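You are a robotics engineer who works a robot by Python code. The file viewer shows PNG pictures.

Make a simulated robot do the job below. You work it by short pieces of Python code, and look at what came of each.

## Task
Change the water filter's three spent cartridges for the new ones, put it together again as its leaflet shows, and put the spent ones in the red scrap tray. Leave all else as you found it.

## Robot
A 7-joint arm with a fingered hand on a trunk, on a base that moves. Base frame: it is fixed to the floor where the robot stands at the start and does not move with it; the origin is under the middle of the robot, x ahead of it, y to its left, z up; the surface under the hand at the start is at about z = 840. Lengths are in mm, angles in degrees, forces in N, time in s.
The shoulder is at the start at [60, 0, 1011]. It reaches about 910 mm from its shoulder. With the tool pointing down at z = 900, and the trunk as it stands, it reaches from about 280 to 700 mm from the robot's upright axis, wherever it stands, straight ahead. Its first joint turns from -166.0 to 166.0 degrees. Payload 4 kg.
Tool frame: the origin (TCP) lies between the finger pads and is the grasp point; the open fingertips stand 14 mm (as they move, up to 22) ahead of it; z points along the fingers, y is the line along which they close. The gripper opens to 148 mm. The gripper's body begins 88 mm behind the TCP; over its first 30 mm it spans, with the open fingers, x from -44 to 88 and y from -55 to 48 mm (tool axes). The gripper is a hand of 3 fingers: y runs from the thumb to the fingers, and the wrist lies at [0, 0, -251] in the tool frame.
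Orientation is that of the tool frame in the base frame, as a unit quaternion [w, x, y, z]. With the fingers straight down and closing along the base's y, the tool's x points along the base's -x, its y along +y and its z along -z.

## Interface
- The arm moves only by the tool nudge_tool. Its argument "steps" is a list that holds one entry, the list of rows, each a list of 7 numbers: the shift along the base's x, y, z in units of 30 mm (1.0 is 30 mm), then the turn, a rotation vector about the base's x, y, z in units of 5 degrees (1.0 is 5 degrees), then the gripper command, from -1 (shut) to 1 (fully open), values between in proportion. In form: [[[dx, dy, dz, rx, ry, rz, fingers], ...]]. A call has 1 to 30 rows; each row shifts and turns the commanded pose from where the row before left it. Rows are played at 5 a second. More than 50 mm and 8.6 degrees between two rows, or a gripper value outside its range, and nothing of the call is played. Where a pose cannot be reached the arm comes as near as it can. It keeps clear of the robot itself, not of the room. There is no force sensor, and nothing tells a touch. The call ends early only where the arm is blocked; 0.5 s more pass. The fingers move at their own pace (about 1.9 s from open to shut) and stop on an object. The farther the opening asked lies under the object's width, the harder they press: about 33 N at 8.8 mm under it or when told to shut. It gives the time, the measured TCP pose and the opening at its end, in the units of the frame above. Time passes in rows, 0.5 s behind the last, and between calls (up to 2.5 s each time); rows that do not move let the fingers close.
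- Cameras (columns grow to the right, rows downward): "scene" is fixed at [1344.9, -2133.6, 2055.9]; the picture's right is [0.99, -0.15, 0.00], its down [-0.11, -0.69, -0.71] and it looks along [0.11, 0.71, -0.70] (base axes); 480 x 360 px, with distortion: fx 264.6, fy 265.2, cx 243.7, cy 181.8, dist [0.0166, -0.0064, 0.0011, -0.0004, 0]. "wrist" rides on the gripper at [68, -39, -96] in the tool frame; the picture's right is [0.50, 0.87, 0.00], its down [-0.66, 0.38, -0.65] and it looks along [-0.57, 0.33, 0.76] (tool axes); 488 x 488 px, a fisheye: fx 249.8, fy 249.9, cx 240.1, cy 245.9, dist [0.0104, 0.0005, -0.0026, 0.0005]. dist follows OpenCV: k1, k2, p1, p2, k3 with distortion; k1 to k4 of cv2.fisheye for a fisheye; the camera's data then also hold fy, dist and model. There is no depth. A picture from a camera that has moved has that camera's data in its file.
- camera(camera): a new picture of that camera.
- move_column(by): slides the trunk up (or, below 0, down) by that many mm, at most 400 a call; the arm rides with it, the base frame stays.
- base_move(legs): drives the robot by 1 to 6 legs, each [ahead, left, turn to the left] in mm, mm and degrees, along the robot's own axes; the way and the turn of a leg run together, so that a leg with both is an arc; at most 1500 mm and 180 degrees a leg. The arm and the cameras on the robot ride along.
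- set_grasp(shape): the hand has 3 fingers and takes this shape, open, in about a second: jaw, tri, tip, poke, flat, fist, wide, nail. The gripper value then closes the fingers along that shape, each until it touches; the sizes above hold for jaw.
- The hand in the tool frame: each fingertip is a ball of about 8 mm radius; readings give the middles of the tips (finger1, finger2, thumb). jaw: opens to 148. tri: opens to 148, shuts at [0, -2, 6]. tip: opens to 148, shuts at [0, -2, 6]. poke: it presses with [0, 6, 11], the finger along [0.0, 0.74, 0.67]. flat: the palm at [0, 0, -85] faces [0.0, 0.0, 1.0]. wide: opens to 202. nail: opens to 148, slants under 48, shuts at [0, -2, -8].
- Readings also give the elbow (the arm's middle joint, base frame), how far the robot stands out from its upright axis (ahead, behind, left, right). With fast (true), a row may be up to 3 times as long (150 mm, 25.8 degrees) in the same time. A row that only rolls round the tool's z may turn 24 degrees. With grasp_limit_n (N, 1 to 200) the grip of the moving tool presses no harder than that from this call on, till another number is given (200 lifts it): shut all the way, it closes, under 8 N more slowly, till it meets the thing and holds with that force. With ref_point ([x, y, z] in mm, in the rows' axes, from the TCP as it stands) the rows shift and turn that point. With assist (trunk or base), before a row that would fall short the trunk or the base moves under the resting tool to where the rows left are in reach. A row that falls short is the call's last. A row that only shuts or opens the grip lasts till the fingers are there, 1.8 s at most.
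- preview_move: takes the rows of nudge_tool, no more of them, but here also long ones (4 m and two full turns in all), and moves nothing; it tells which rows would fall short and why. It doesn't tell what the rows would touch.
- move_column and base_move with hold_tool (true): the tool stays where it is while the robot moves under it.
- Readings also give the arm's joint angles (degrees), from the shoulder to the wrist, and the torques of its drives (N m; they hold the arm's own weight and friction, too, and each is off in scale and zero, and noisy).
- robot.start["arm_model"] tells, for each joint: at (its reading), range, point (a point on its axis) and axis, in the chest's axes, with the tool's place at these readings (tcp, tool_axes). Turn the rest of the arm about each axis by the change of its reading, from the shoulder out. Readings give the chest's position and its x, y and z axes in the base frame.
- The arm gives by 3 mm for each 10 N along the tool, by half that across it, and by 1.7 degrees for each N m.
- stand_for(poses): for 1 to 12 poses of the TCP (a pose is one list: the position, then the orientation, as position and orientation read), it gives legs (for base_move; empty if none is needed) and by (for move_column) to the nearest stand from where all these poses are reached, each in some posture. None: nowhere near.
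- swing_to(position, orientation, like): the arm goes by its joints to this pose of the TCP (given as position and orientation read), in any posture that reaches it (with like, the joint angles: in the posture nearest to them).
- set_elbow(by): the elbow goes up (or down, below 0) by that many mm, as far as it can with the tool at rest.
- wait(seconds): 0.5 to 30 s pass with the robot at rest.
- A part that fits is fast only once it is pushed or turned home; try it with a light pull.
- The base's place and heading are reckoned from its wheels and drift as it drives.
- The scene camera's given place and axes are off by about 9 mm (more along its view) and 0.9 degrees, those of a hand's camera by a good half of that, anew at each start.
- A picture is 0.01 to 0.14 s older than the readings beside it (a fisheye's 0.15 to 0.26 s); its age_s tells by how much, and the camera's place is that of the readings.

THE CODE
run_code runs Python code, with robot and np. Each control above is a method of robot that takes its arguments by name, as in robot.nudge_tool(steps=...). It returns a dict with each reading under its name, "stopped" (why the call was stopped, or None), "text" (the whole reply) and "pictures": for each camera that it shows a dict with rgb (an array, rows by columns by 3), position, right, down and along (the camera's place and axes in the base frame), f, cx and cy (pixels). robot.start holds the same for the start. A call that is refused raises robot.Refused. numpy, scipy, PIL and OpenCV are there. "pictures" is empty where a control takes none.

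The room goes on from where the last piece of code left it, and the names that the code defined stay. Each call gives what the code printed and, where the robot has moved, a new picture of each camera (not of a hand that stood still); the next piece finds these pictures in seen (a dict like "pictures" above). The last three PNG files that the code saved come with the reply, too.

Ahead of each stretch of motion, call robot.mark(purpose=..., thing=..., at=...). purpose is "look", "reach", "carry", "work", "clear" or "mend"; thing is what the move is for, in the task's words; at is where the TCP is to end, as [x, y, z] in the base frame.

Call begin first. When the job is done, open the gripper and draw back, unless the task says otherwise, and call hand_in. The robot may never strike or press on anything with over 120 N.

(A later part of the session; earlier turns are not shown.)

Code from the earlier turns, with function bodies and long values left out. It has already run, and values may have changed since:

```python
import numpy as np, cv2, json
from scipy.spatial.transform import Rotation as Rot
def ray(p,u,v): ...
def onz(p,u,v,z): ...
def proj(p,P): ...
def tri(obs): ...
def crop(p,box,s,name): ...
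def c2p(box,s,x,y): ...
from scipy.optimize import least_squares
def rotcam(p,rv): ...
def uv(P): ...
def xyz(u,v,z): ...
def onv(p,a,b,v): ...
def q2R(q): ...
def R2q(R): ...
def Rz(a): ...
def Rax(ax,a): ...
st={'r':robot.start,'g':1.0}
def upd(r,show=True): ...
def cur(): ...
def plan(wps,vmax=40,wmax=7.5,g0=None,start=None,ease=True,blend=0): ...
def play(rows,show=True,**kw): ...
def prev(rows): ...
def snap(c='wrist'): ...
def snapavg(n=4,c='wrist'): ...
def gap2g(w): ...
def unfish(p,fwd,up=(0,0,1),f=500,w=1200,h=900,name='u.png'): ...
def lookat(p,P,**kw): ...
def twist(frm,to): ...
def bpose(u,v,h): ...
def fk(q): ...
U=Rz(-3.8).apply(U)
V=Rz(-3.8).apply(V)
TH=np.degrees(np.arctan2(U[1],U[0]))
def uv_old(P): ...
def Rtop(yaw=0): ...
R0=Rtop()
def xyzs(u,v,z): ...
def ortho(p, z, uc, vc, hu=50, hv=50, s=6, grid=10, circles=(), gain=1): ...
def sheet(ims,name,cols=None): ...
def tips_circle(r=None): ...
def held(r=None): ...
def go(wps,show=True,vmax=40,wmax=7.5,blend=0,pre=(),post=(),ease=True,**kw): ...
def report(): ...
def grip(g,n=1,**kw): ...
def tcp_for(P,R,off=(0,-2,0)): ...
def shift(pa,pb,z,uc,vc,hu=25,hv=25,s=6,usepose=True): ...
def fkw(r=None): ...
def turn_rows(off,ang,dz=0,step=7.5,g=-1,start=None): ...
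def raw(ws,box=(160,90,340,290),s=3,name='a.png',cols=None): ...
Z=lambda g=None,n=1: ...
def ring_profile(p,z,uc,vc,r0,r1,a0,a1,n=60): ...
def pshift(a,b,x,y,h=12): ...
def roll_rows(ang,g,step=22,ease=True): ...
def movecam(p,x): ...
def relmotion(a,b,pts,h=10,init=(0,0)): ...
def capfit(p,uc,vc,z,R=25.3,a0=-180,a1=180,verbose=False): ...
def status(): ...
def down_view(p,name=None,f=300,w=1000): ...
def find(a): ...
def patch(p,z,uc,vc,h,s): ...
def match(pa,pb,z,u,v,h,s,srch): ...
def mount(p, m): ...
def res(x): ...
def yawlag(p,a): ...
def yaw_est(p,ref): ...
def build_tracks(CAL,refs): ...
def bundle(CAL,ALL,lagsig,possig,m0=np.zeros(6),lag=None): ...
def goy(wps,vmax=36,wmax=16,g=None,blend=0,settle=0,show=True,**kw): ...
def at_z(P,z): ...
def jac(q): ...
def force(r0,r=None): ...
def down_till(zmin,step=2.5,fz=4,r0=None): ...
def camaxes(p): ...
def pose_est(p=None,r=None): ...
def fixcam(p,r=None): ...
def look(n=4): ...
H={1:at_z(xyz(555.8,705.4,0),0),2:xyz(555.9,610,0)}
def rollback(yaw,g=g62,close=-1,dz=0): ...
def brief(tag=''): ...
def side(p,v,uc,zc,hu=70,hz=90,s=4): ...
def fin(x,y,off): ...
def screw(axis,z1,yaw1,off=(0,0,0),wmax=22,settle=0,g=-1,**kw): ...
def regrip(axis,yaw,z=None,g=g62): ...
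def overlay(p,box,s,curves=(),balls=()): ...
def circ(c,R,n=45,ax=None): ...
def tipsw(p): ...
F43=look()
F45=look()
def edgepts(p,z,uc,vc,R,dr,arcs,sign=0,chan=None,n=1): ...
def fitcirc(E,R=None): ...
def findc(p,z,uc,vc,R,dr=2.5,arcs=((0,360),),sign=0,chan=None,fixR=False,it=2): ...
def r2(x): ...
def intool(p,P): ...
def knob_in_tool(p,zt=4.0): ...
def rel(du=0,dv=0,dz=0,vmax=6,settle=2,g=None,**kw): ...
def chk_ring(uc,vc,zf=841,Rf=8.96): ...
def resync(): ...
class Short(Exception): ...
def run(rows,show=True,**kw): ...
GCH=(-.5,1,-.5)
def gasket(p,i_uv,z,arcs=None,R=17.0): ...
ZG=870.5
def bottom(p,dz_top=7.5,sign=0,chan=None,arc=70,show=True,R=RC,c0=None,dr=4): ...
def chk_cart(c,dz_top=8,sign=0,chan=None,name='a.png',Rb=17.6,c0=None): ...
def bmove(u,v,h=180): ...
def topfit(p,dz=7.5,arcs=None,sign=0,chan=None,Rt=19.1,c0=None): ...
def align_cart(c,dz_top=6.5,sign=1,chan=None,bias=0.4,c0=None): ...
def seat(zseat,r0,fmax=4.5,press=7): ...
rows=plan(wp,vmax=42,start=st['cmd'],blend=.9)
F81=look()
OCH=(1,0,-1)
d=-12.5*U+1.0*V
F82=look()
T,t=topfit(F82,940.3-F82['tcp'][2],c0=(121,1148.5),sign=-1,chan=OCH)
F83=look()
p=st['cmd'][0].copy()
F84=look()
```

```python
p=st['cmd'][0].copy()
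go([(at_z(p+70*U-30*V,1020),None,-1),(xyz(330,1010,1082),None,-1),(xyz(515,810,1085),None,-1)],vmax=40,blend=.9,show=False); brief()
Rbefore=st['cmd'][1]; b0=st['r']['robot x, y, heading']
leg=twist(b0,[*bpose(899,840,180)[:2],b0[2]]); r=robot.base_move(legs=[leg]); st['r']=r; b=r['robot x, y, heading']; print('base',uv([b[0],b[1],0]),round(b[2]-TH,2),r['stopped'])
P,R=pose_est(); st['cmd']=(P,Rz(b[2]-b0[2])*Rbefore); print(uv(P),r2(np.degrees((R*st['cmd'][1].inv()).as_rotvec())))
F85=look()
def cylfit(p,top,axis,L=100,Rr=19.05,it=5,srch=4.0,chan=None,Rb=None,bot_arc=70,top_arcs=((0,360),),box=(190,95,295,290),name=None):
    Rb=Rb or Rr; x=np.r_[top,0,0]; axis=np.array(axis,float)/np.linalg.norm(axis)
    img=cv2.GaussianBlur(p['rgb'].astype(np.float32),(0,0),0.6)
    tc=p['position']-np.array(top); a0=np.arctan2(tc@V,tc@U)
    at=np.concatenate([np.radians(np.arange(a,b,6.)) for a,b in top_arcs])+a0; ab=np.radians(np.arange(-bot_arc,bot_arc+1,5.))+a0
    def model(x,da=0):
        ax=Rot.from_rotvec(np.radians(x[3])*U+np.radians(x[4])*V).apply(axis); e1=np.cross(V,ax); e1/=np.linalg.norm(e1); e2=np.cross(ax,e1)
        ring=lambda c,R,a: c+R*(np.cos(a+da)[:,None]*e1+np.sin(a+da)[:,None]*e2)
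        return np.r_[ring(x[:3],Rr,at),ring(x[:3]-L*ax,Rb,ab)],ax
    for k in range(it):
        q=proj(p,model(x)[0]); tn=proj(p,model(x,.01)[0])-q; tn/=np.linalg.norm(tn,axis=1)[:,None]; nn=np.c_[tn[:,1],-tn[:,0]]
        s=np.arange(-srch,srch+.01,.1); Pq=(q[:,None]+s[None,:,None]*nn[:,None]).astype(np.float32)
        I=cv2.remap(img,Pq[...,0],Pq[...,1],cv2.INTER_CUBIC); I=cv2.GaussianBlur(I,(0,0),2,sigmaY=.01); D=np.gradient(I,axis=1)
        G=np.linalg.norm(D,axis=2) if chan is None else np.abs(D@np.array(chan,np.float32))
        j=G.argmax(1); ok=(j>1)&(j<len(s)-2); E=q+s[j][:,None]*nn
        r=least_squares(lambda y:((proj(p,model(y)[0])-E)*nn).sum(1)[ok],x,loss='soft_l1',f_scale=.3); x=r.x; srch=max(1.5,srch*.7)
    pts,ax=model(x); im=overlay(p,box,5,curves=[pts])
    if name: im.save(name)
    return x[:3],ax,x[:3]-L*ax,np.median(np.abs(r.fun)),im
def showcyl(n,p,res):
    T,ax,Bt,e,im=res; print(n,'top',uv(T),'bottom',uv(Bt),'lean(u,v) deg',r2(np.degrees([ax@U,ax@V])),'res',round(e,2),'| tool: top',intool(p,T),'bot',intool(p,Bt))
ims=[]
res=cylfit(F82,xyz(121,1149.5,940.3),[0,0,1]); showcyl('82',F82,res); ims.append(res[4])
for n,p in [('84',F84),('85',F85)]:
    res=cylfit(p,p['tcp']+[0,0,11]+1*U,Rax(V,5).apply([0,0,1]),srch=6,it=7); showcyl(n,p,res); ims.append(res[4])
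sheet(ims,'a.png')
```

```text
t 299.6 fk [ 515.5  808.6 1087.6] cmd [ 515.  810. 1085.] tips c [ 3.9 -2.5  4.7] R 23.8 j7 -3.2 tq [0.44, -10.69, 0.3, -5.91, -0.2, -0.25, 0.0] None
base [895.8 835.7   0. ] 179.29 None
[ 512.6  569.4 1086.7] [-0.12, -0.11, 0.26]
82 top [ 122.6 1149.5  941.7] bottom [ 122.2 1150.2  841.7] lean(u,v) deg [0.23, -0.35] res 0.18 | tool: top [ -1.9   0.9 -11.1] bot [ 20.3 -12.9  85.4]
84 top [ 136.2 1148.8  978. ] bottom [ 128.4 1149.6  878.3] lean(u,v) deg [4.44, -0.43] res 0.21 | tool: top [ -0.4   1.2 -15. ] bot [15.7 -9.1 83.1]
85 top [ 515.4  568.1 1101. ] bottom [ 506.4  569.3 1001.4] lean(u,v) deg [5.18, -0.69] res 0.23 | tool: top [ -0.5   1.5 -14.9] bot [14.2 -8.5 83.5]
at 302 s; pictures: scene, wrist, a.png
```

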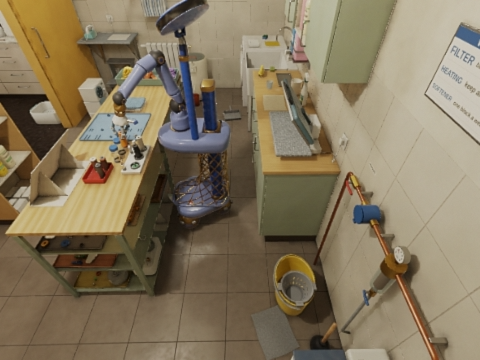

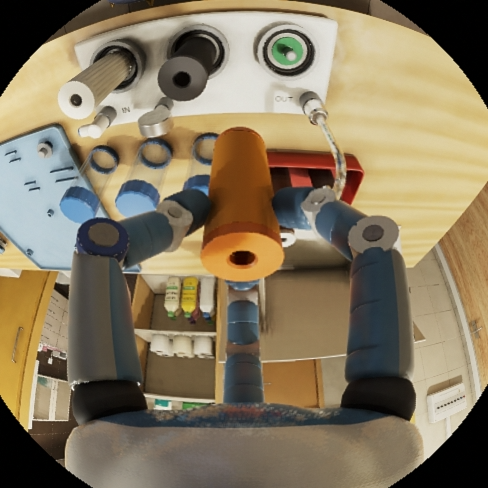

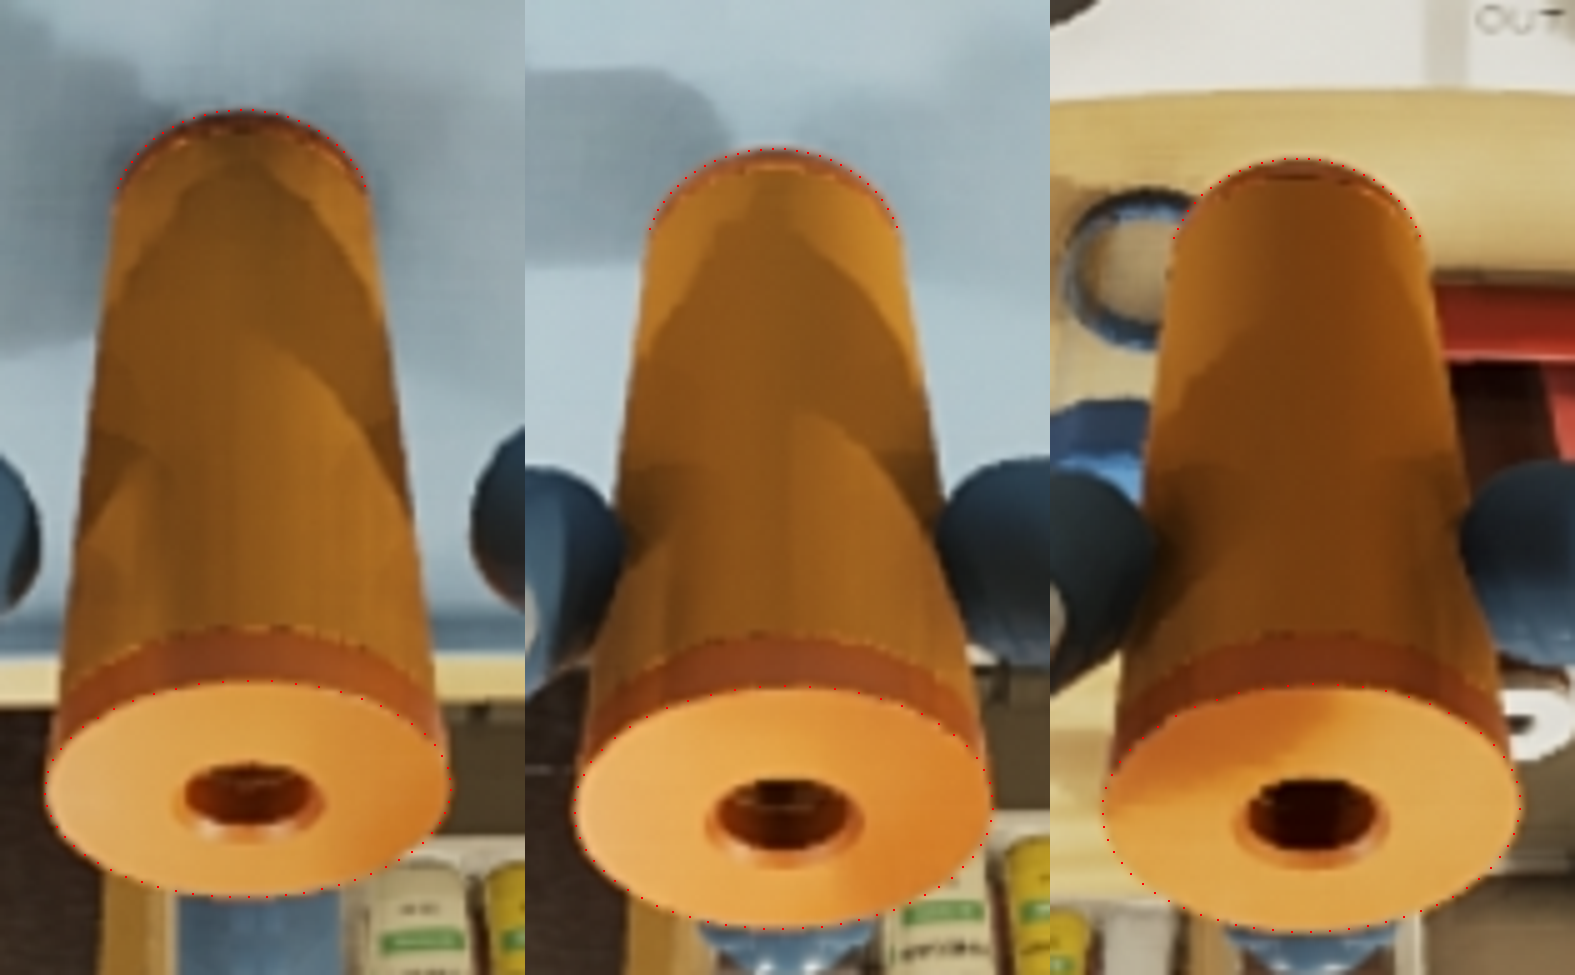

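```python
res=cylfit(F85,res[0],res[1],Rr=19.3); showcyl('85',F85,res); T,ax,Bt=res[:3]
g3=gasket(F85,(555,516),ZG,arcs=[(0,100),(220,360)]); print('gasket',r2(g3))
def upright(ax,extra=0.0):
    n=np.cross(ax,[0,0,1.]); return Rax(V,-extra)*Rot.from_rotvec(n/np.linalg.norm(n)*np.arcsin(np.linalg.norm(n)))
dR=upright(ax,0.1); Rn=dR*st['cmd'][1]; offb=dR.apply(Bt-F85['tcp']); err=F85['tcp']-st['cmd'][0]
tgt=xyz(g3[0],g3[1],0)
go([(at_z(tgt,975)-offb-err,Rn,-1,22),(at_z(tgt,903)-offb-err,Rn,-1,20)],blend=.6,show=False,post=Z(-1,3)); brief(); r0=st['r']
F86=look(); res=cylfit(F86,F86['tcp']+F86['R'].apply(intool(F85,T)),[0,0,1],Rr=19.3,srch=3); showcyl('86',F86,res)
g=findc(F86,ZG,g3[0],g3[1],16.8,dr=3,arcs=[(-60,60)],sign=-1,chan=GCH,fixR=True,it=3); print('gasket',r2(g))
sheet([res[4],ortho(F86,ZG,g[0]+8,g[1],30,26,11,5,circles=[g[:3]])],'a.png')
```

```text
85 top [ 514.3  568.1 1100.4] bottom [ 505.8  569.3 1000.8] lean(u,v) deg [4.89, -0.71] res 0.21 | tool: top [ -1.2   2.  -14.1] bot [13.8 -8.3 84.3]
gasket [554.79, 517.33, 16.66, 0.21]
 t 304.7 fk [552.8 519.  990.5] cmd [554.1 518.5 989.1] tips c [ 3.9 -2.   4.9] R 23.6 j7 7.2 tq [0.11, -12.89, 0.38, -5.17, -0.15, -0.12, 0.02] None
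86 top [ 553.2  516.4 1004. ] bottom [553.8 517.  904. ] lean(u,v) deg [-0.34, -0.34] res 0.24 | tool: top [ -1.3   2.2 -13.9] bot [14.2 -8.5 84.3]
gasket [554.41, 514.69, 16.8, 0.19]
at 305 s; pictures: scene, wrist, a.png
```

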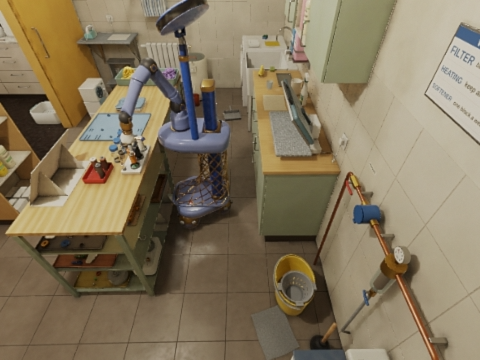

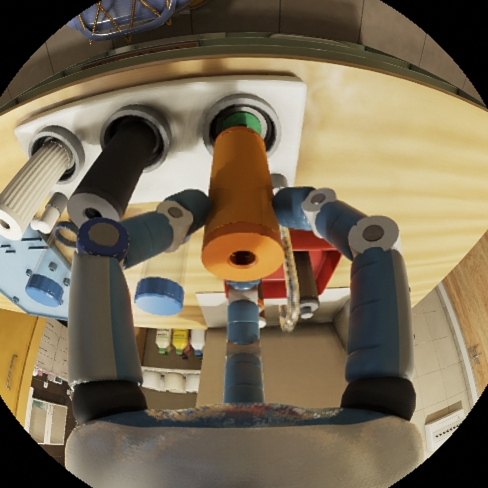

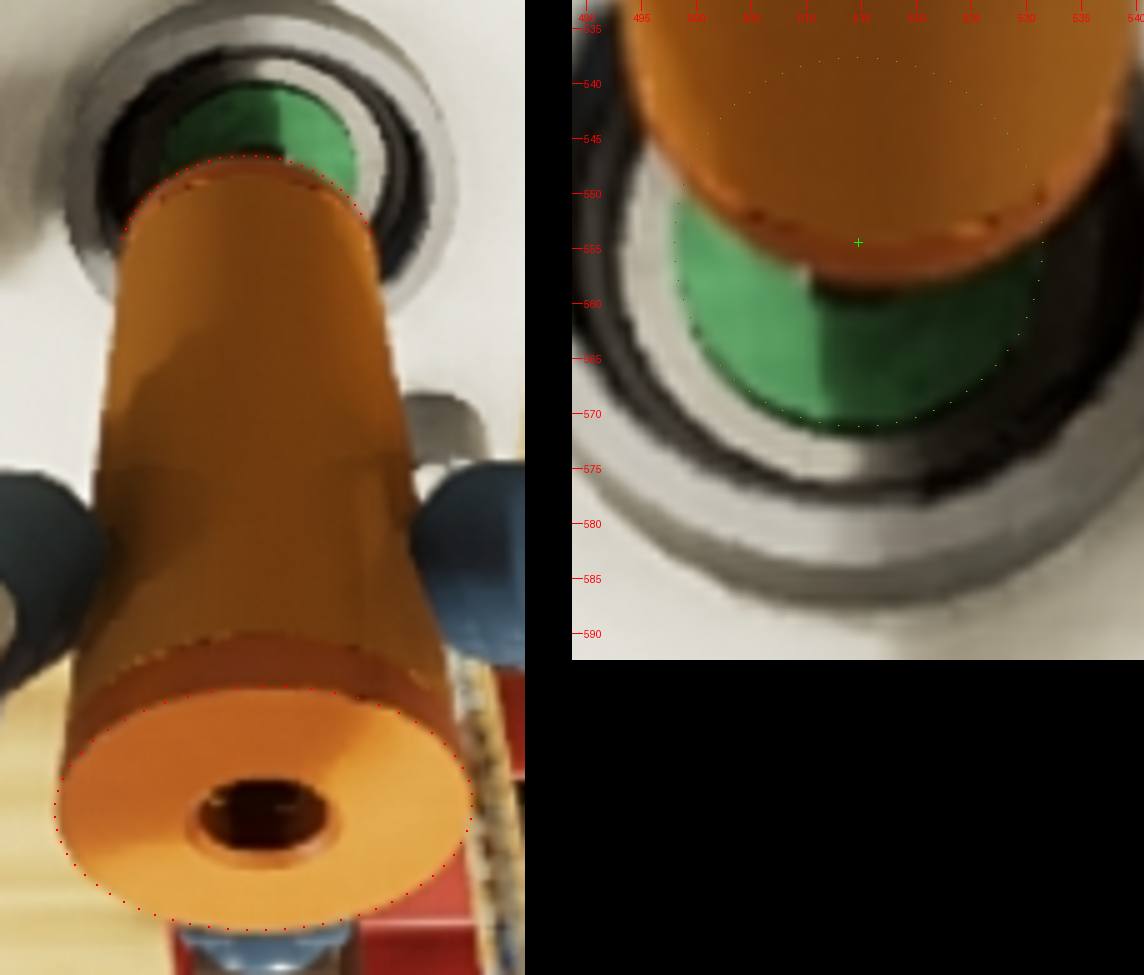

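```python
rel(0.6,-2.3,-6,vmax=4,settle=1); r0=st['r']; brief()
rel(0,0,-7,vmax=5,settle=1); brief(); F=force(r0)[0]; print(F)
if F[2]<4.5: print(seat(957,r0))
F87=look(); res=cylfit(F87,F87['tcp']+F87['R'].apply(intool(F85,T)),[0,0,1],Rr=19.3,srch=3); showcyl('87',F87,res); res[4].save('a.png')
```

```text
t 305.9 fk [553.9 515.7 984. ] cmd [554.7 516.2 983.1] tips c [ 4.5 -1.7  5.1] R 23.9 j7 8.1 tq [-0.04, -13.07, 0.47, -5.02, -0.18, -0.1, 0.02] None
 t 306.9 fk [554.1 515.5 977.1] cmd [554.7 516.2 976.1] tips c [ 4.5 -1.7  5.1] R 23.9 j7 8.6 tq [-0.17, -13.05, 0.61, -4.94, -0.13, -0.04, 0.02] None
[-0.4  0.  -0.1]
 t 307.4 fk [553.4 515.9 973.2] cmd [554.7 516.2 972.1] tips c [ 4.5 -1.7  5.1] R 23.9 j7 8.9 tq [-0.29, -13.79, 0.61, -4.64, -0.13, -0.17, 0.04] None
[-1.6 -1.4 -1. ]
 t 308.5 fk [554.  516.  960.3] cmd [554.7 516.2 958.9] tips c [ 4.5 -1.7  5.1] R 23.9 j7 10.1 tq [-0.34, -13.76, 0.67, -4.44, -0.02, -0.05, 0.04] None
[-2.1 -1.7 -1.4]
  cmd 956.4 fk [553.9 515.6 957.6] F [-1.9 -2.  -1.5] M [0.55, -0.12, -0.09]
  cmd 953.9 fk [553.9 515.9 955.8] F [-1.3 -1.   0.5] M [0.31, 0.27, -0.09]
  cmd 951.4 fk [554.1 516.3 954.8] F [-2.8 -0.5  6.3] M [0.29, 0.04, -0.06]
  cmd 948.9 fk [554.2 516.  954.1] F [-2.8 -0.1 11.6] M [0.31, 0.13, -0.09]
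True
87 top [555.6 512.9 970.3] bottom [556.8 512.3 870.3] lean(u,v) deg [-0.7, 0.33] res 0.45 | tool: top [ -0.5   2.4 -16.4] bot [16.3 -8.  81.6]
at 311 s; pictures: scene, wrist, a.png
```

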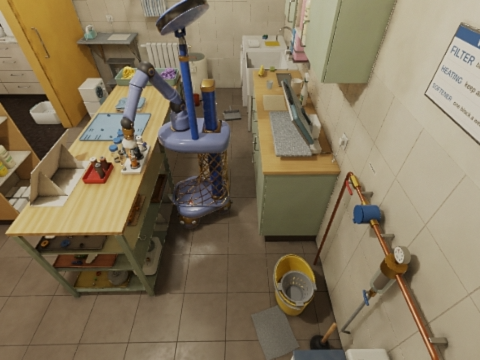

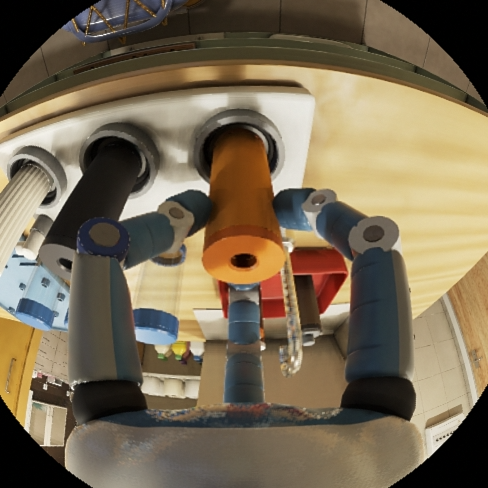

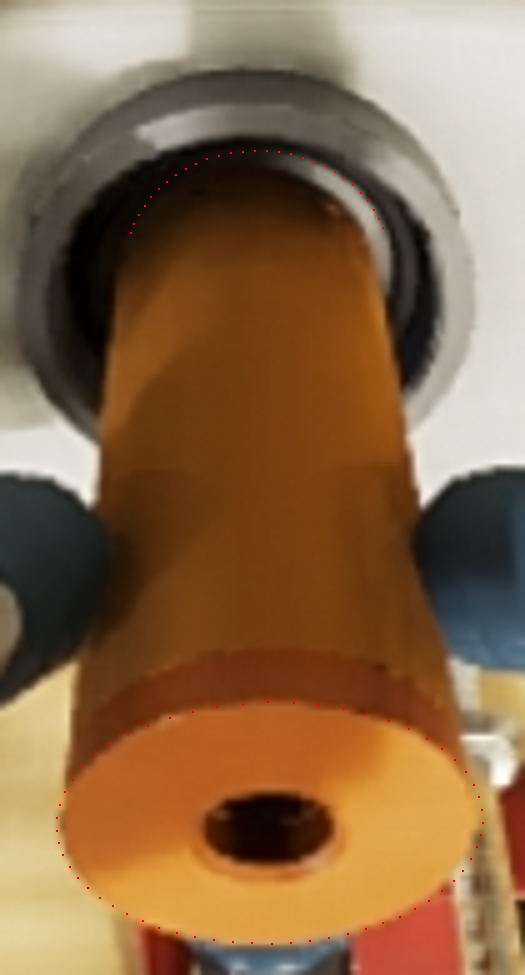

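```python
robot.mark(purpose="clear",thing="new orange cartridge",at=[float(x) for x in at_z(H[3],1010)])
run([[0,0,4.5/30,0,0,0,-1],[0,0,0,0,0,0,gap2g(52)]],False)
p=st['cmd'][0].copy(); st['yaw']=0.
go([(at_z(p,1003),None,None,16)],show=False,post=Z(None,1)); F88=look()
robot.mark(purpose="reach",thing="third plug",at=[float(x) for x in xyz(363,511,959)])
go([(xyz(525,525,1035),R0,gap2g(45)),(xyz(400,520,1035),R0,gap2g(32)),(xyz(363,511,1005),R0,gap2g(26)),(xyz(363,511,977),R0,gap2g(24),16)],vmax=32,blend=.8,show=False,post=Z(gap2g(24),3)); F89=look(); report()
def knobfit(p,z,c,dr=3,R=6.85):
    cp=uv(p['position']); a=np.degrees(np.arctan2(cp[1]-c[1],cp[0]-c[0]))
    return findc(p,z,c[0],c[1],R,dr=dr,arcs=[(a-70,a+70)],sign=-1,fixR=True,it=3)
w=uv(F89['tcp']); k=knobfit(F89,955.3,w); print('knob',r2(k),'tcp',w)
print('orange top',topfit(F88,970.4-F88['tcp'][2],sign=-1,chan=OCH,Rt=19.3))
sheet([ortho(F89,955.3,w[0],w[1],25,25,14,5,circles=[k[:3]]),ortho(F89,942,w[0],w[1],25,25,14,5,circles=[(k[0],k[1],19.05)])],'a.png')
```

```text
t 317.1 uv [363.9 509.3 978.4] err uvz [ 0.9 -1.7  1.4] rot err [-0.02, -0.11, 0.1] gap 25.1 stop None
  q [-30.4, 47.7, 8.2, 70.6, -6.7, 62.2, -21.5] tq [0.14, -20.21, 1.12, -5.57, -0.03, 0.03, 0.0]
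knob [362.83, 509.81, 6.85, 0.35] tcp [363.2 509.9 978.1]
orange top (array([552. , 514.1, 967.1]), array([554.7, 514.1,  18.8,   0.1]))
at 317 s; pictures: scene, wrist, a.png
```

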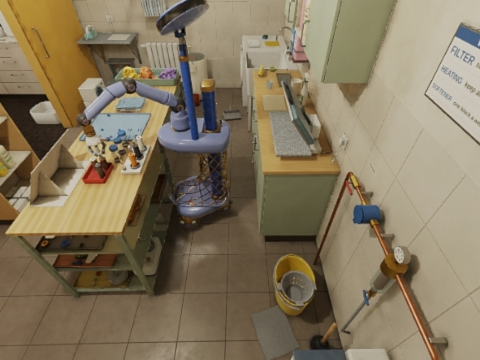

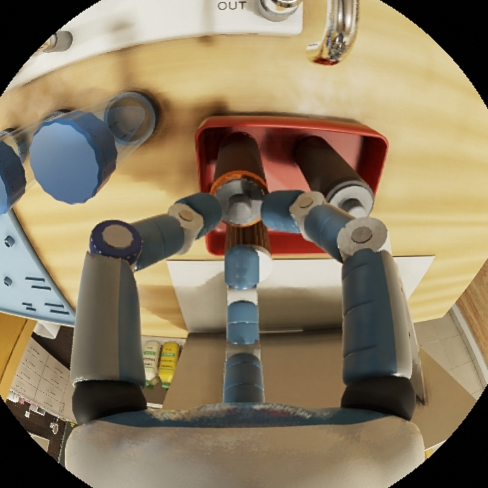

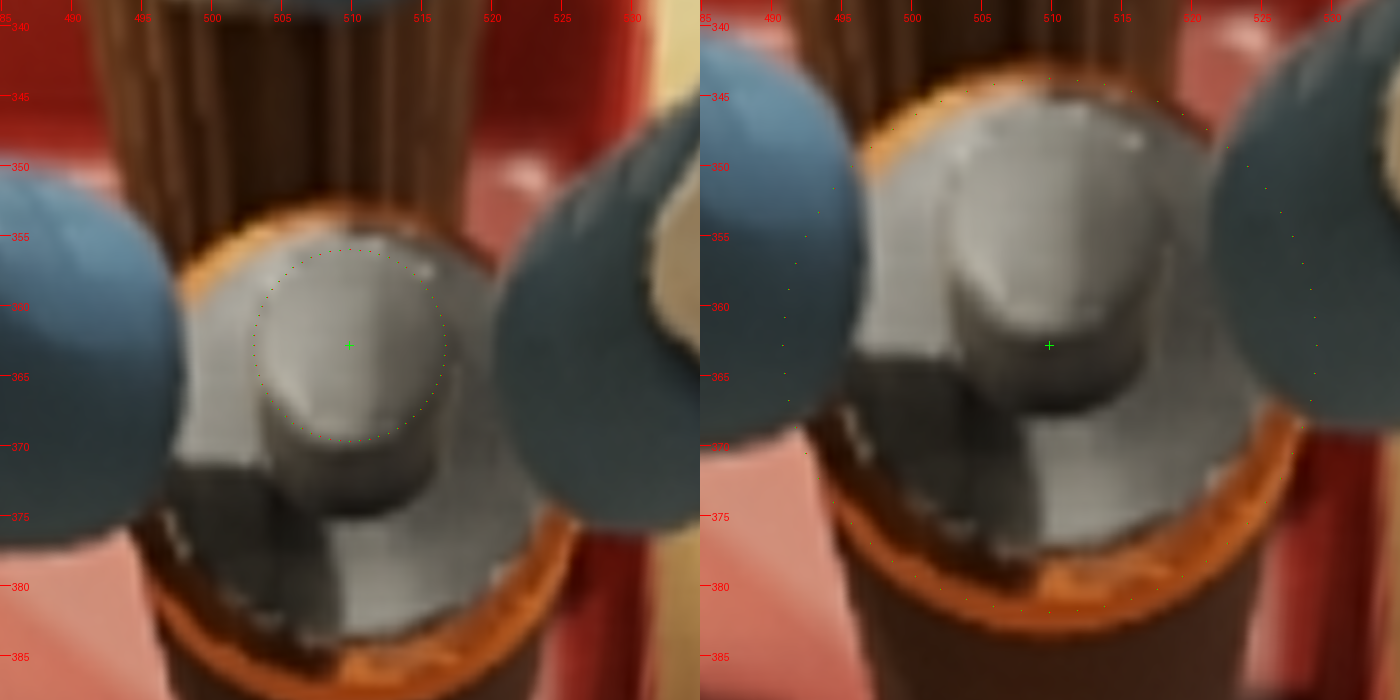

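```python
def pinch_plug(ztop,du,dv):
    global r0
    z=uv(pose_est()[0])[2]
    rel(du,dv,ztop+7.5-z,vmax=8,settle=1,g=gap2g(21)); r0=st['r']; brief()
    down_till(st['cmd'][0][2]-7,1.5,2.8,r0)
    grip(-1,2,grasp_limit_n=10,show=False); brief('grip'); print(force(r0)[0])
pinch_plug(955.3,-0.3,0.3); F90=look()
robot.mark(purpose="carry",thing="third plug",at=[float(x) for x in at_z(H[3],987)])
p=st['cmd'][0].copy()
goy([(p+[0,0,6],None,None,3),(p+[0,0,15],None,None,6),(p+[0,0,34],None,None,12)],show=False,settle=2); F91=look(); brief()
sheet([overlay(q,(190,120,290,270),6) for q in (F90,F91)],'a.png')
```

```text
t 318.3 fk [361.2 512.3 962.6] cmd [362.7 511.3 961.5] tips c [-0.6 -0.1  6.1] R 18.4 j7 -21.6 tq [0.16, -20.24, 1.18, -5.61, -0.03, 0.02, 0.0] None
  cmd 960.0 fk [361.5 511.4 960.6] F [-0.7 -0.9  0.2] M [0.23, -0.18, -0.01]
  cmd 958.5 fk [361.3 511.1 960.6] F [1.2 1.  1.8] M [-0.28, 0.27, 0.01]
  cmd 957.0 fk [362.2 513.  959.2] F [-0.6 -0.7  4.5] M [0.1, -0.05, -0.0]
grip t 320.6 fk [362.3 512.7 960.1] cmd [362.7 511.3 957. ] tips c [-0.2  1.5  5.9] R 16.9 j7 -21.5 tq [0.01, -14.49, 0.53, -3.34, -0.11, 0.26, 0.04] None
[1.5 1.1 9. ]
 t 322.6 fk [361.7 511.2 991.7] cmd [362.7 511.3 991. ] tips c [-0.3  0.5  5.9] R 15.9 j7 -21.6 tq [0.33, -19.34, 1.04, -6.02, -0.04, 0.02, 0.02] None
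at 323 s; pictures: scene, wrist, a.png
```

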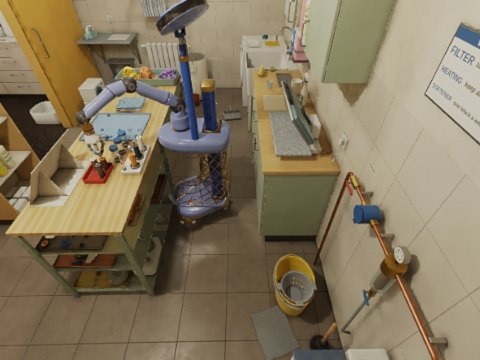

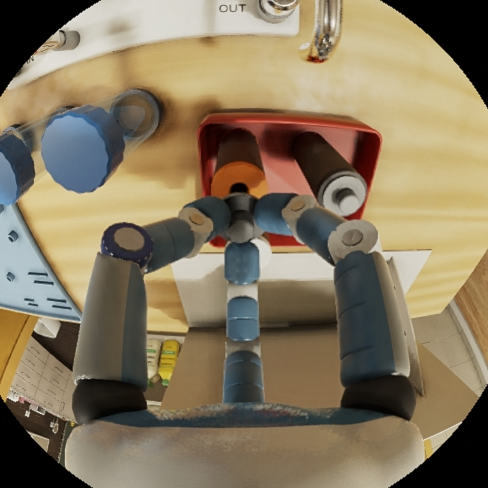

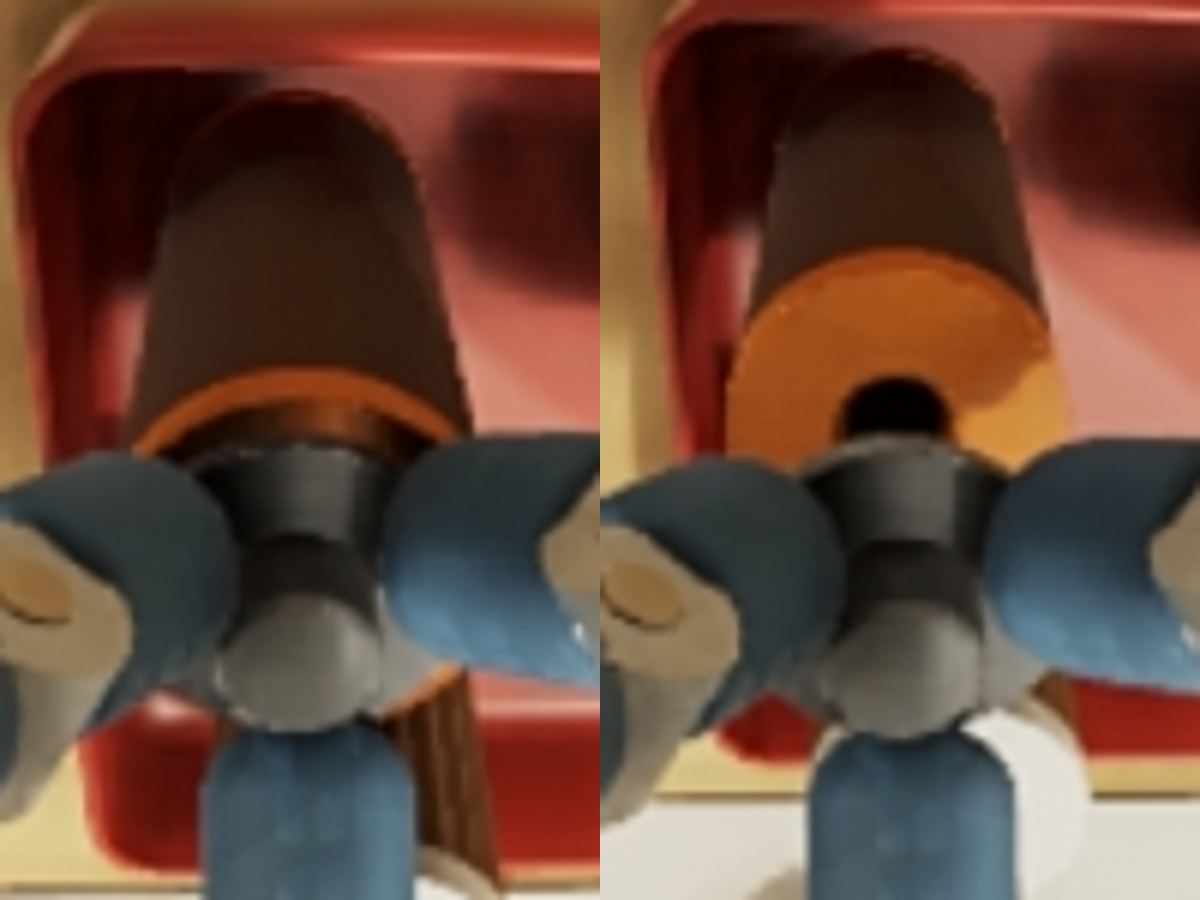

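```python
for p in (F43,F45,F90,F91): print(p['r']['finger_gap'],p['r']['fingertips'])
sheet([overlay(q,(205,180,280,260),9,balls=[(t,8) for t in tipsw(q)]) for q in (F45,F91)],'a.png')
```

```text
10.7 [[11.9, 7.0, 4.9], [-13.9, 9.5, 6.7], [-0.3, -14.3, 7.4]]
10.8 [[11.4, 5.8, 3.8], [-13.4, 9.8, 6.6], [-0.3, -14.3, 7.4]]
15.3 [[15.2, 8.2, 6.7], [-15.5, 8.6, 5.4], [-0.1, -15.4, 5.7]]
15.2 [[14.0, 7.6, 6.2], [-13.6, 9.2, 5.8], [-0.1, -15.4, 5.7]]
at 323 s; pictures: a.png
```

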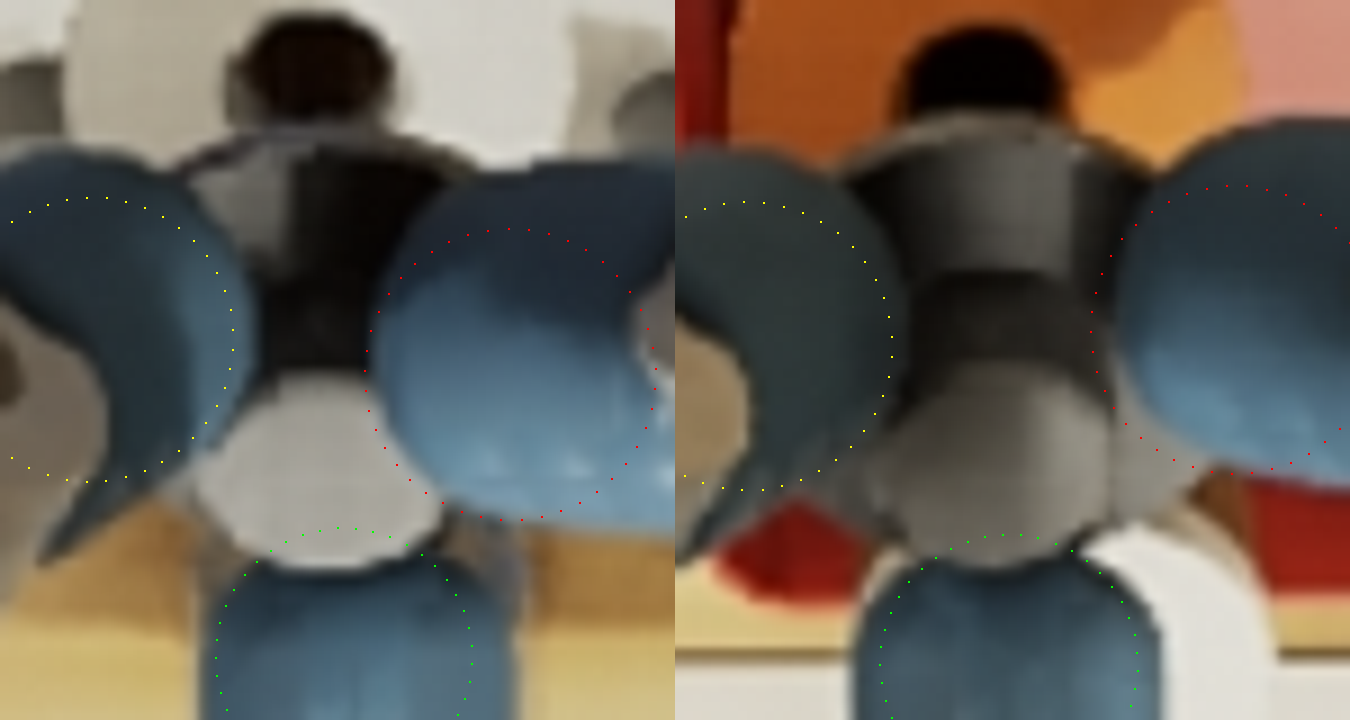

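```python
p=st['cmd'][0].copy(); err=F91['tcp']-p
goy([(at_z(p+25*U+10*V,1035),0),(xyz(520,522,1038),0),(at_z(xyz(554.6,514.5,0)-err,1020),0,None,20),(at_z(xyz(554.6,514.5,0)-err,1008),0,None,12)],vmax=28,blend=.8,show=False,settle=3); F92=look(); brief()
def plugpos(p,zt=4.9):
    w=uv(p['tcp']); z=w[2]-zt; k=findc(p,z,w[0],w[1],6.85,dr=2.5,arcs=[(135,225),(-30,30)],sign=0,fixR=True,it=3)
    d=findc(p,z-13.3,k[0],k[1],15.5,dr=2.0,arcs=[(-22,22)],sign=0,fixR=True,it=2)
    return k,d
def carttop(p,c,z=970.4,sign=0,chan=None):
    b=findc(p,z,c[0],c[1],19.05,dr=3.5,arcs=[(-45,45)],sign=sign,chan=chan,fixR=True,it=3); return b
for n,p,z,c in [('45',F45,970.4,(555,705.9)),('91',F91,942,(362,511)),('92',F92,970.4,(554.6,514.5))]:
    k,d=plugpos(p); print(n,'tcp',uv(p['tcp']),'knob',r2(k),'disc',r2(d))
w=uv(F92['tcp'])
sheet([ortho(F91,942,uv(F91['tcp'])[0]+4,uv(F91['tcp'])[1],24,24,13,2),ortho(F92,970.4,w[0]+4,w[1],24,24,13,2),ortho(F92,w[2]-4.9,w[0]+4,w[1],24,24,13,2,circles=[k[:3]])],'a.png')
```

```text
t 325.5 fk [ 554.6  513.5 1009.3] cmd [ 555.1  515.9 1008. ] tips c [-0.3  0.5  5.9] R 15.9 j7 -6.1 tq [0.34, -13.96, 0.99, -5.28, -0.01, 0.03, 0.01] None
45 tcp [ 555.3  705.5 1021.2] knob [554.12, 705.0, 6.85, 0.11] disc [554.43, 705.1, 15.5, 0.11]
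91 tcp [362.2 509.9 991.1] knob [361.49, 509.84, 6.85, 0.25] disc [362.15, 509.86, 15.5, 0.09]
92 tcp [ 554.3  512.4 1008.9] knob [553.21, 512.09, 6.85, 0.21] disc [554.29, 513.95, 15.5, 0.09]
at 326 s; pictures: scene, wrist, a.png
```

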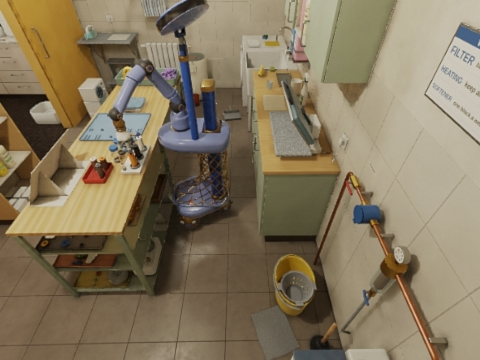

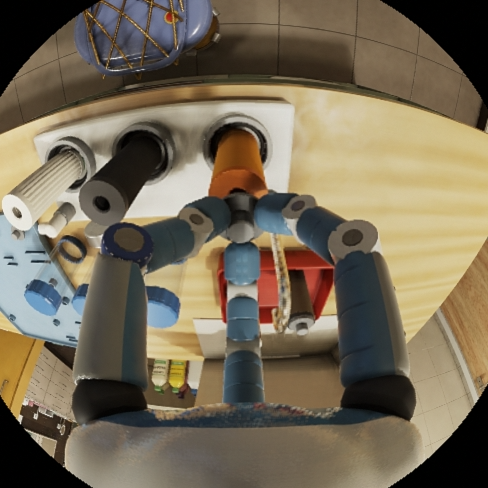

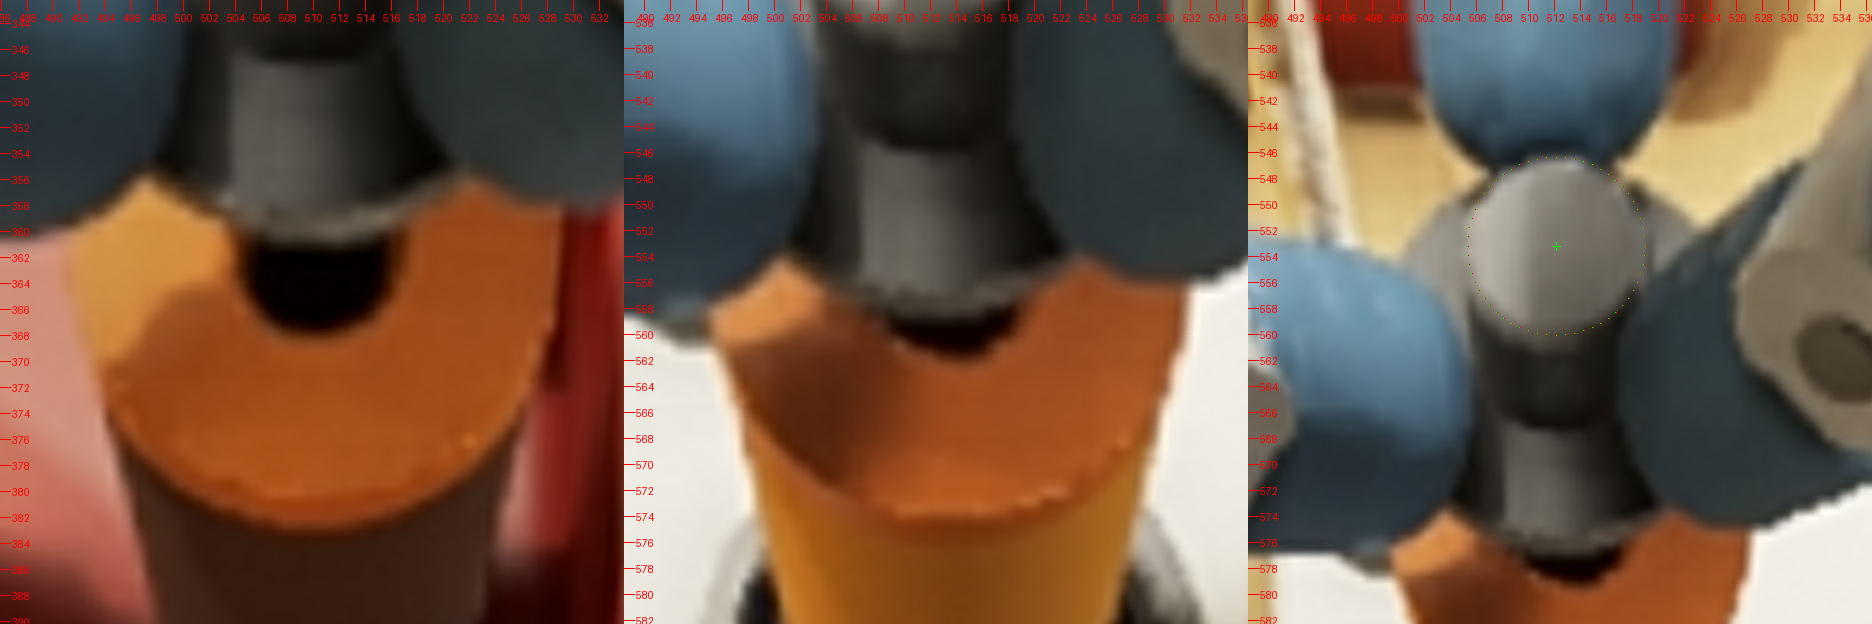

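```python
def set_plug(du,dv):
    global r0
    z=uv(pose_est()[0])[2]
    rel(du,dv,1001.5-z,vmax=5,settle=1); r0=st['r']; brief()
    rel(0,0,-6,vmax=4,settle=1); F=force(r0)[0]; brief(); print(F)
    if F[2]>4: return False
    rel(0,0,-4,vmax=4,settle=0); F=force(r0)[0]; print(F)
    if F[2]>4: return False
    return down_till(st['cmd'][0][2]-8,2,4,r0)
print(set_plug(1.5,1.8)); F93=look(); brief()
sheet([overlay(q,(190,120,290,270),6) for q in (F90,F93)],'a.png')
```

```text
t 326.5 fk [ 556.1  516.2 1000.5] cmd [ 556.6  517.7 1000.3] tips c [-0.3  0.5  5.9] R 15.9 j7 -5.9 tq [0.47, -13.49, 0.97, -4.81, -0.04, -0.03, -0.03] None
 t 327.5 fk [555.6 516.7 995. ] cmd [556.6 517.7 994.3] tips c [-0.3  0.5  5.9] R 15.9 j7 -5.8 tq [0.02, -13.68, 1.01, -5.01, -0.05, 0.04, 0.02] None
[-0.4  0.7 -0.7]
[-0.2 -0.6  0.3]
  cmd 988.3 fk [555.6 515.4 989.3] F [-0.9 -0.2 -1.2] M [-0.15, -0.23, 0.07]
  cmd 986.3 fk [556.  515.6 989. ] F [-0.1  1.7  4.8] M [-0.53, -0.04, 0.06]
True
 t 329.1 fk [556.  515.6 989. ] cmd [556.6 517.7 986.3] tips c [-0.3  0.5  5.9] R 15.9 j7 -5.5 tq [-0.43, -11.21, 0.73, -3.84, -0.05, 0.09, 0.03] None
at 329 s; pictures: scene, wrist, a.png
```

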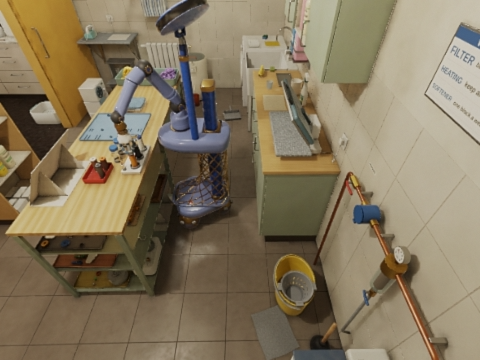

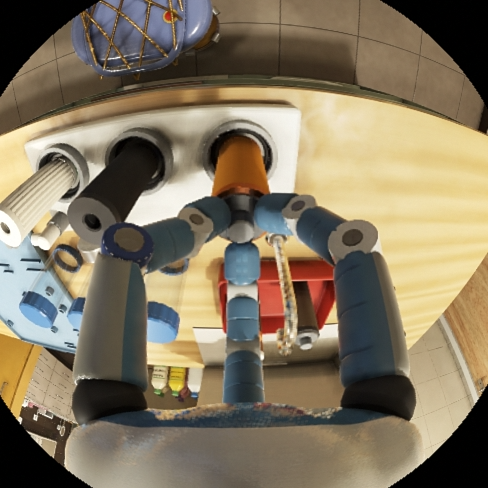

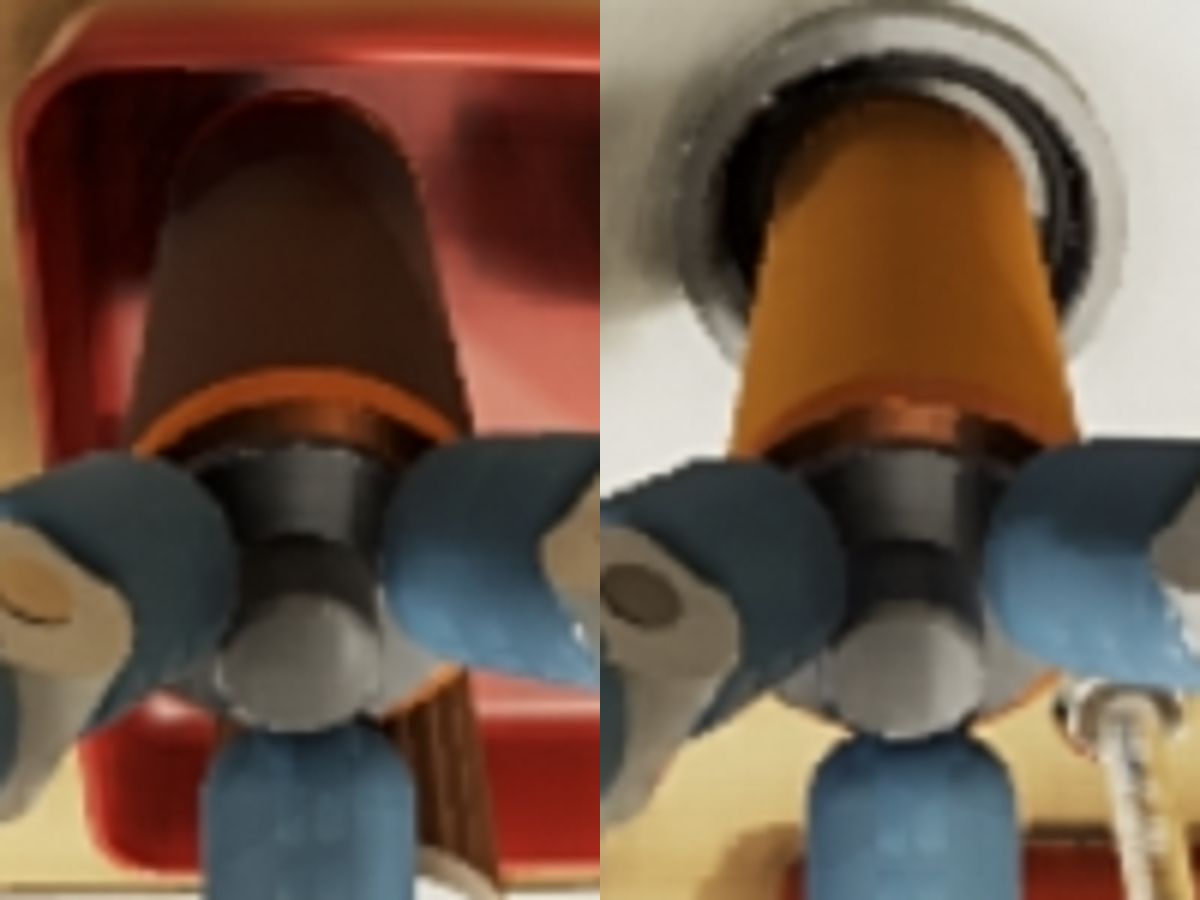

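```python
def let_go_plug(thing):
    robot.mark(purpose="clear",thing=thing,at=[float(x) for x in st['cmd'][0]+[0,0,30]])
    run([[0,0,1.5/30,0,0,0,-1],[0,0,0,0,0,0,gap2g(24)]],False)
    goy([(st['cmd'][0]+[0,0,28],None,gap2g(26),14)],show=False,settle=1); return look()
F94=let_go_plug("third plug")
robot.mark(purpose="reach",thing="second plug",at=[float(x) for x in xyz(360,440,959)])
goy([(xyz(525,520,1036),0),(xyz(420,490,1034),0),(xyz(360.5,441,1005),0),(xyz(360.5,441,976),0,gap2g(24),16)],vmax=32,blend=.8,show=False,settle=3); F95=look(); brief()
w=uv(F95['tcp']); k=knobfit(F95,955.3,w); print('knob',r2(k),'tcp',w)
sheet([ortho(F95,955.3,w[0],w[1],25,25,12,5,circles=[k[:3]]),ortho(F95,942,w[0],w[1],25,25,12,5,circles=[(k[0],k[1],19.05)]),ortho(F94,983.7,555,514.5,25,25,12,5,circles=[(555,514.5,6.85)])],'a.png')
```

```text
t 333.9 fk [360.  441.8 974.7] cmd [360.5 441.  976. ] tips c [-0.3  0.4  5.6] R 20.4 j7 -17.2 tq [0.17, -22.24, 1.06, -5.63, -0.03, -0.03, 0.03] None
knob [361.37, 437.84, 6.85, 0.27] tcp [360.2 440.6 974.4]
at 334 s; pictures: scene, wrist, a.png
```

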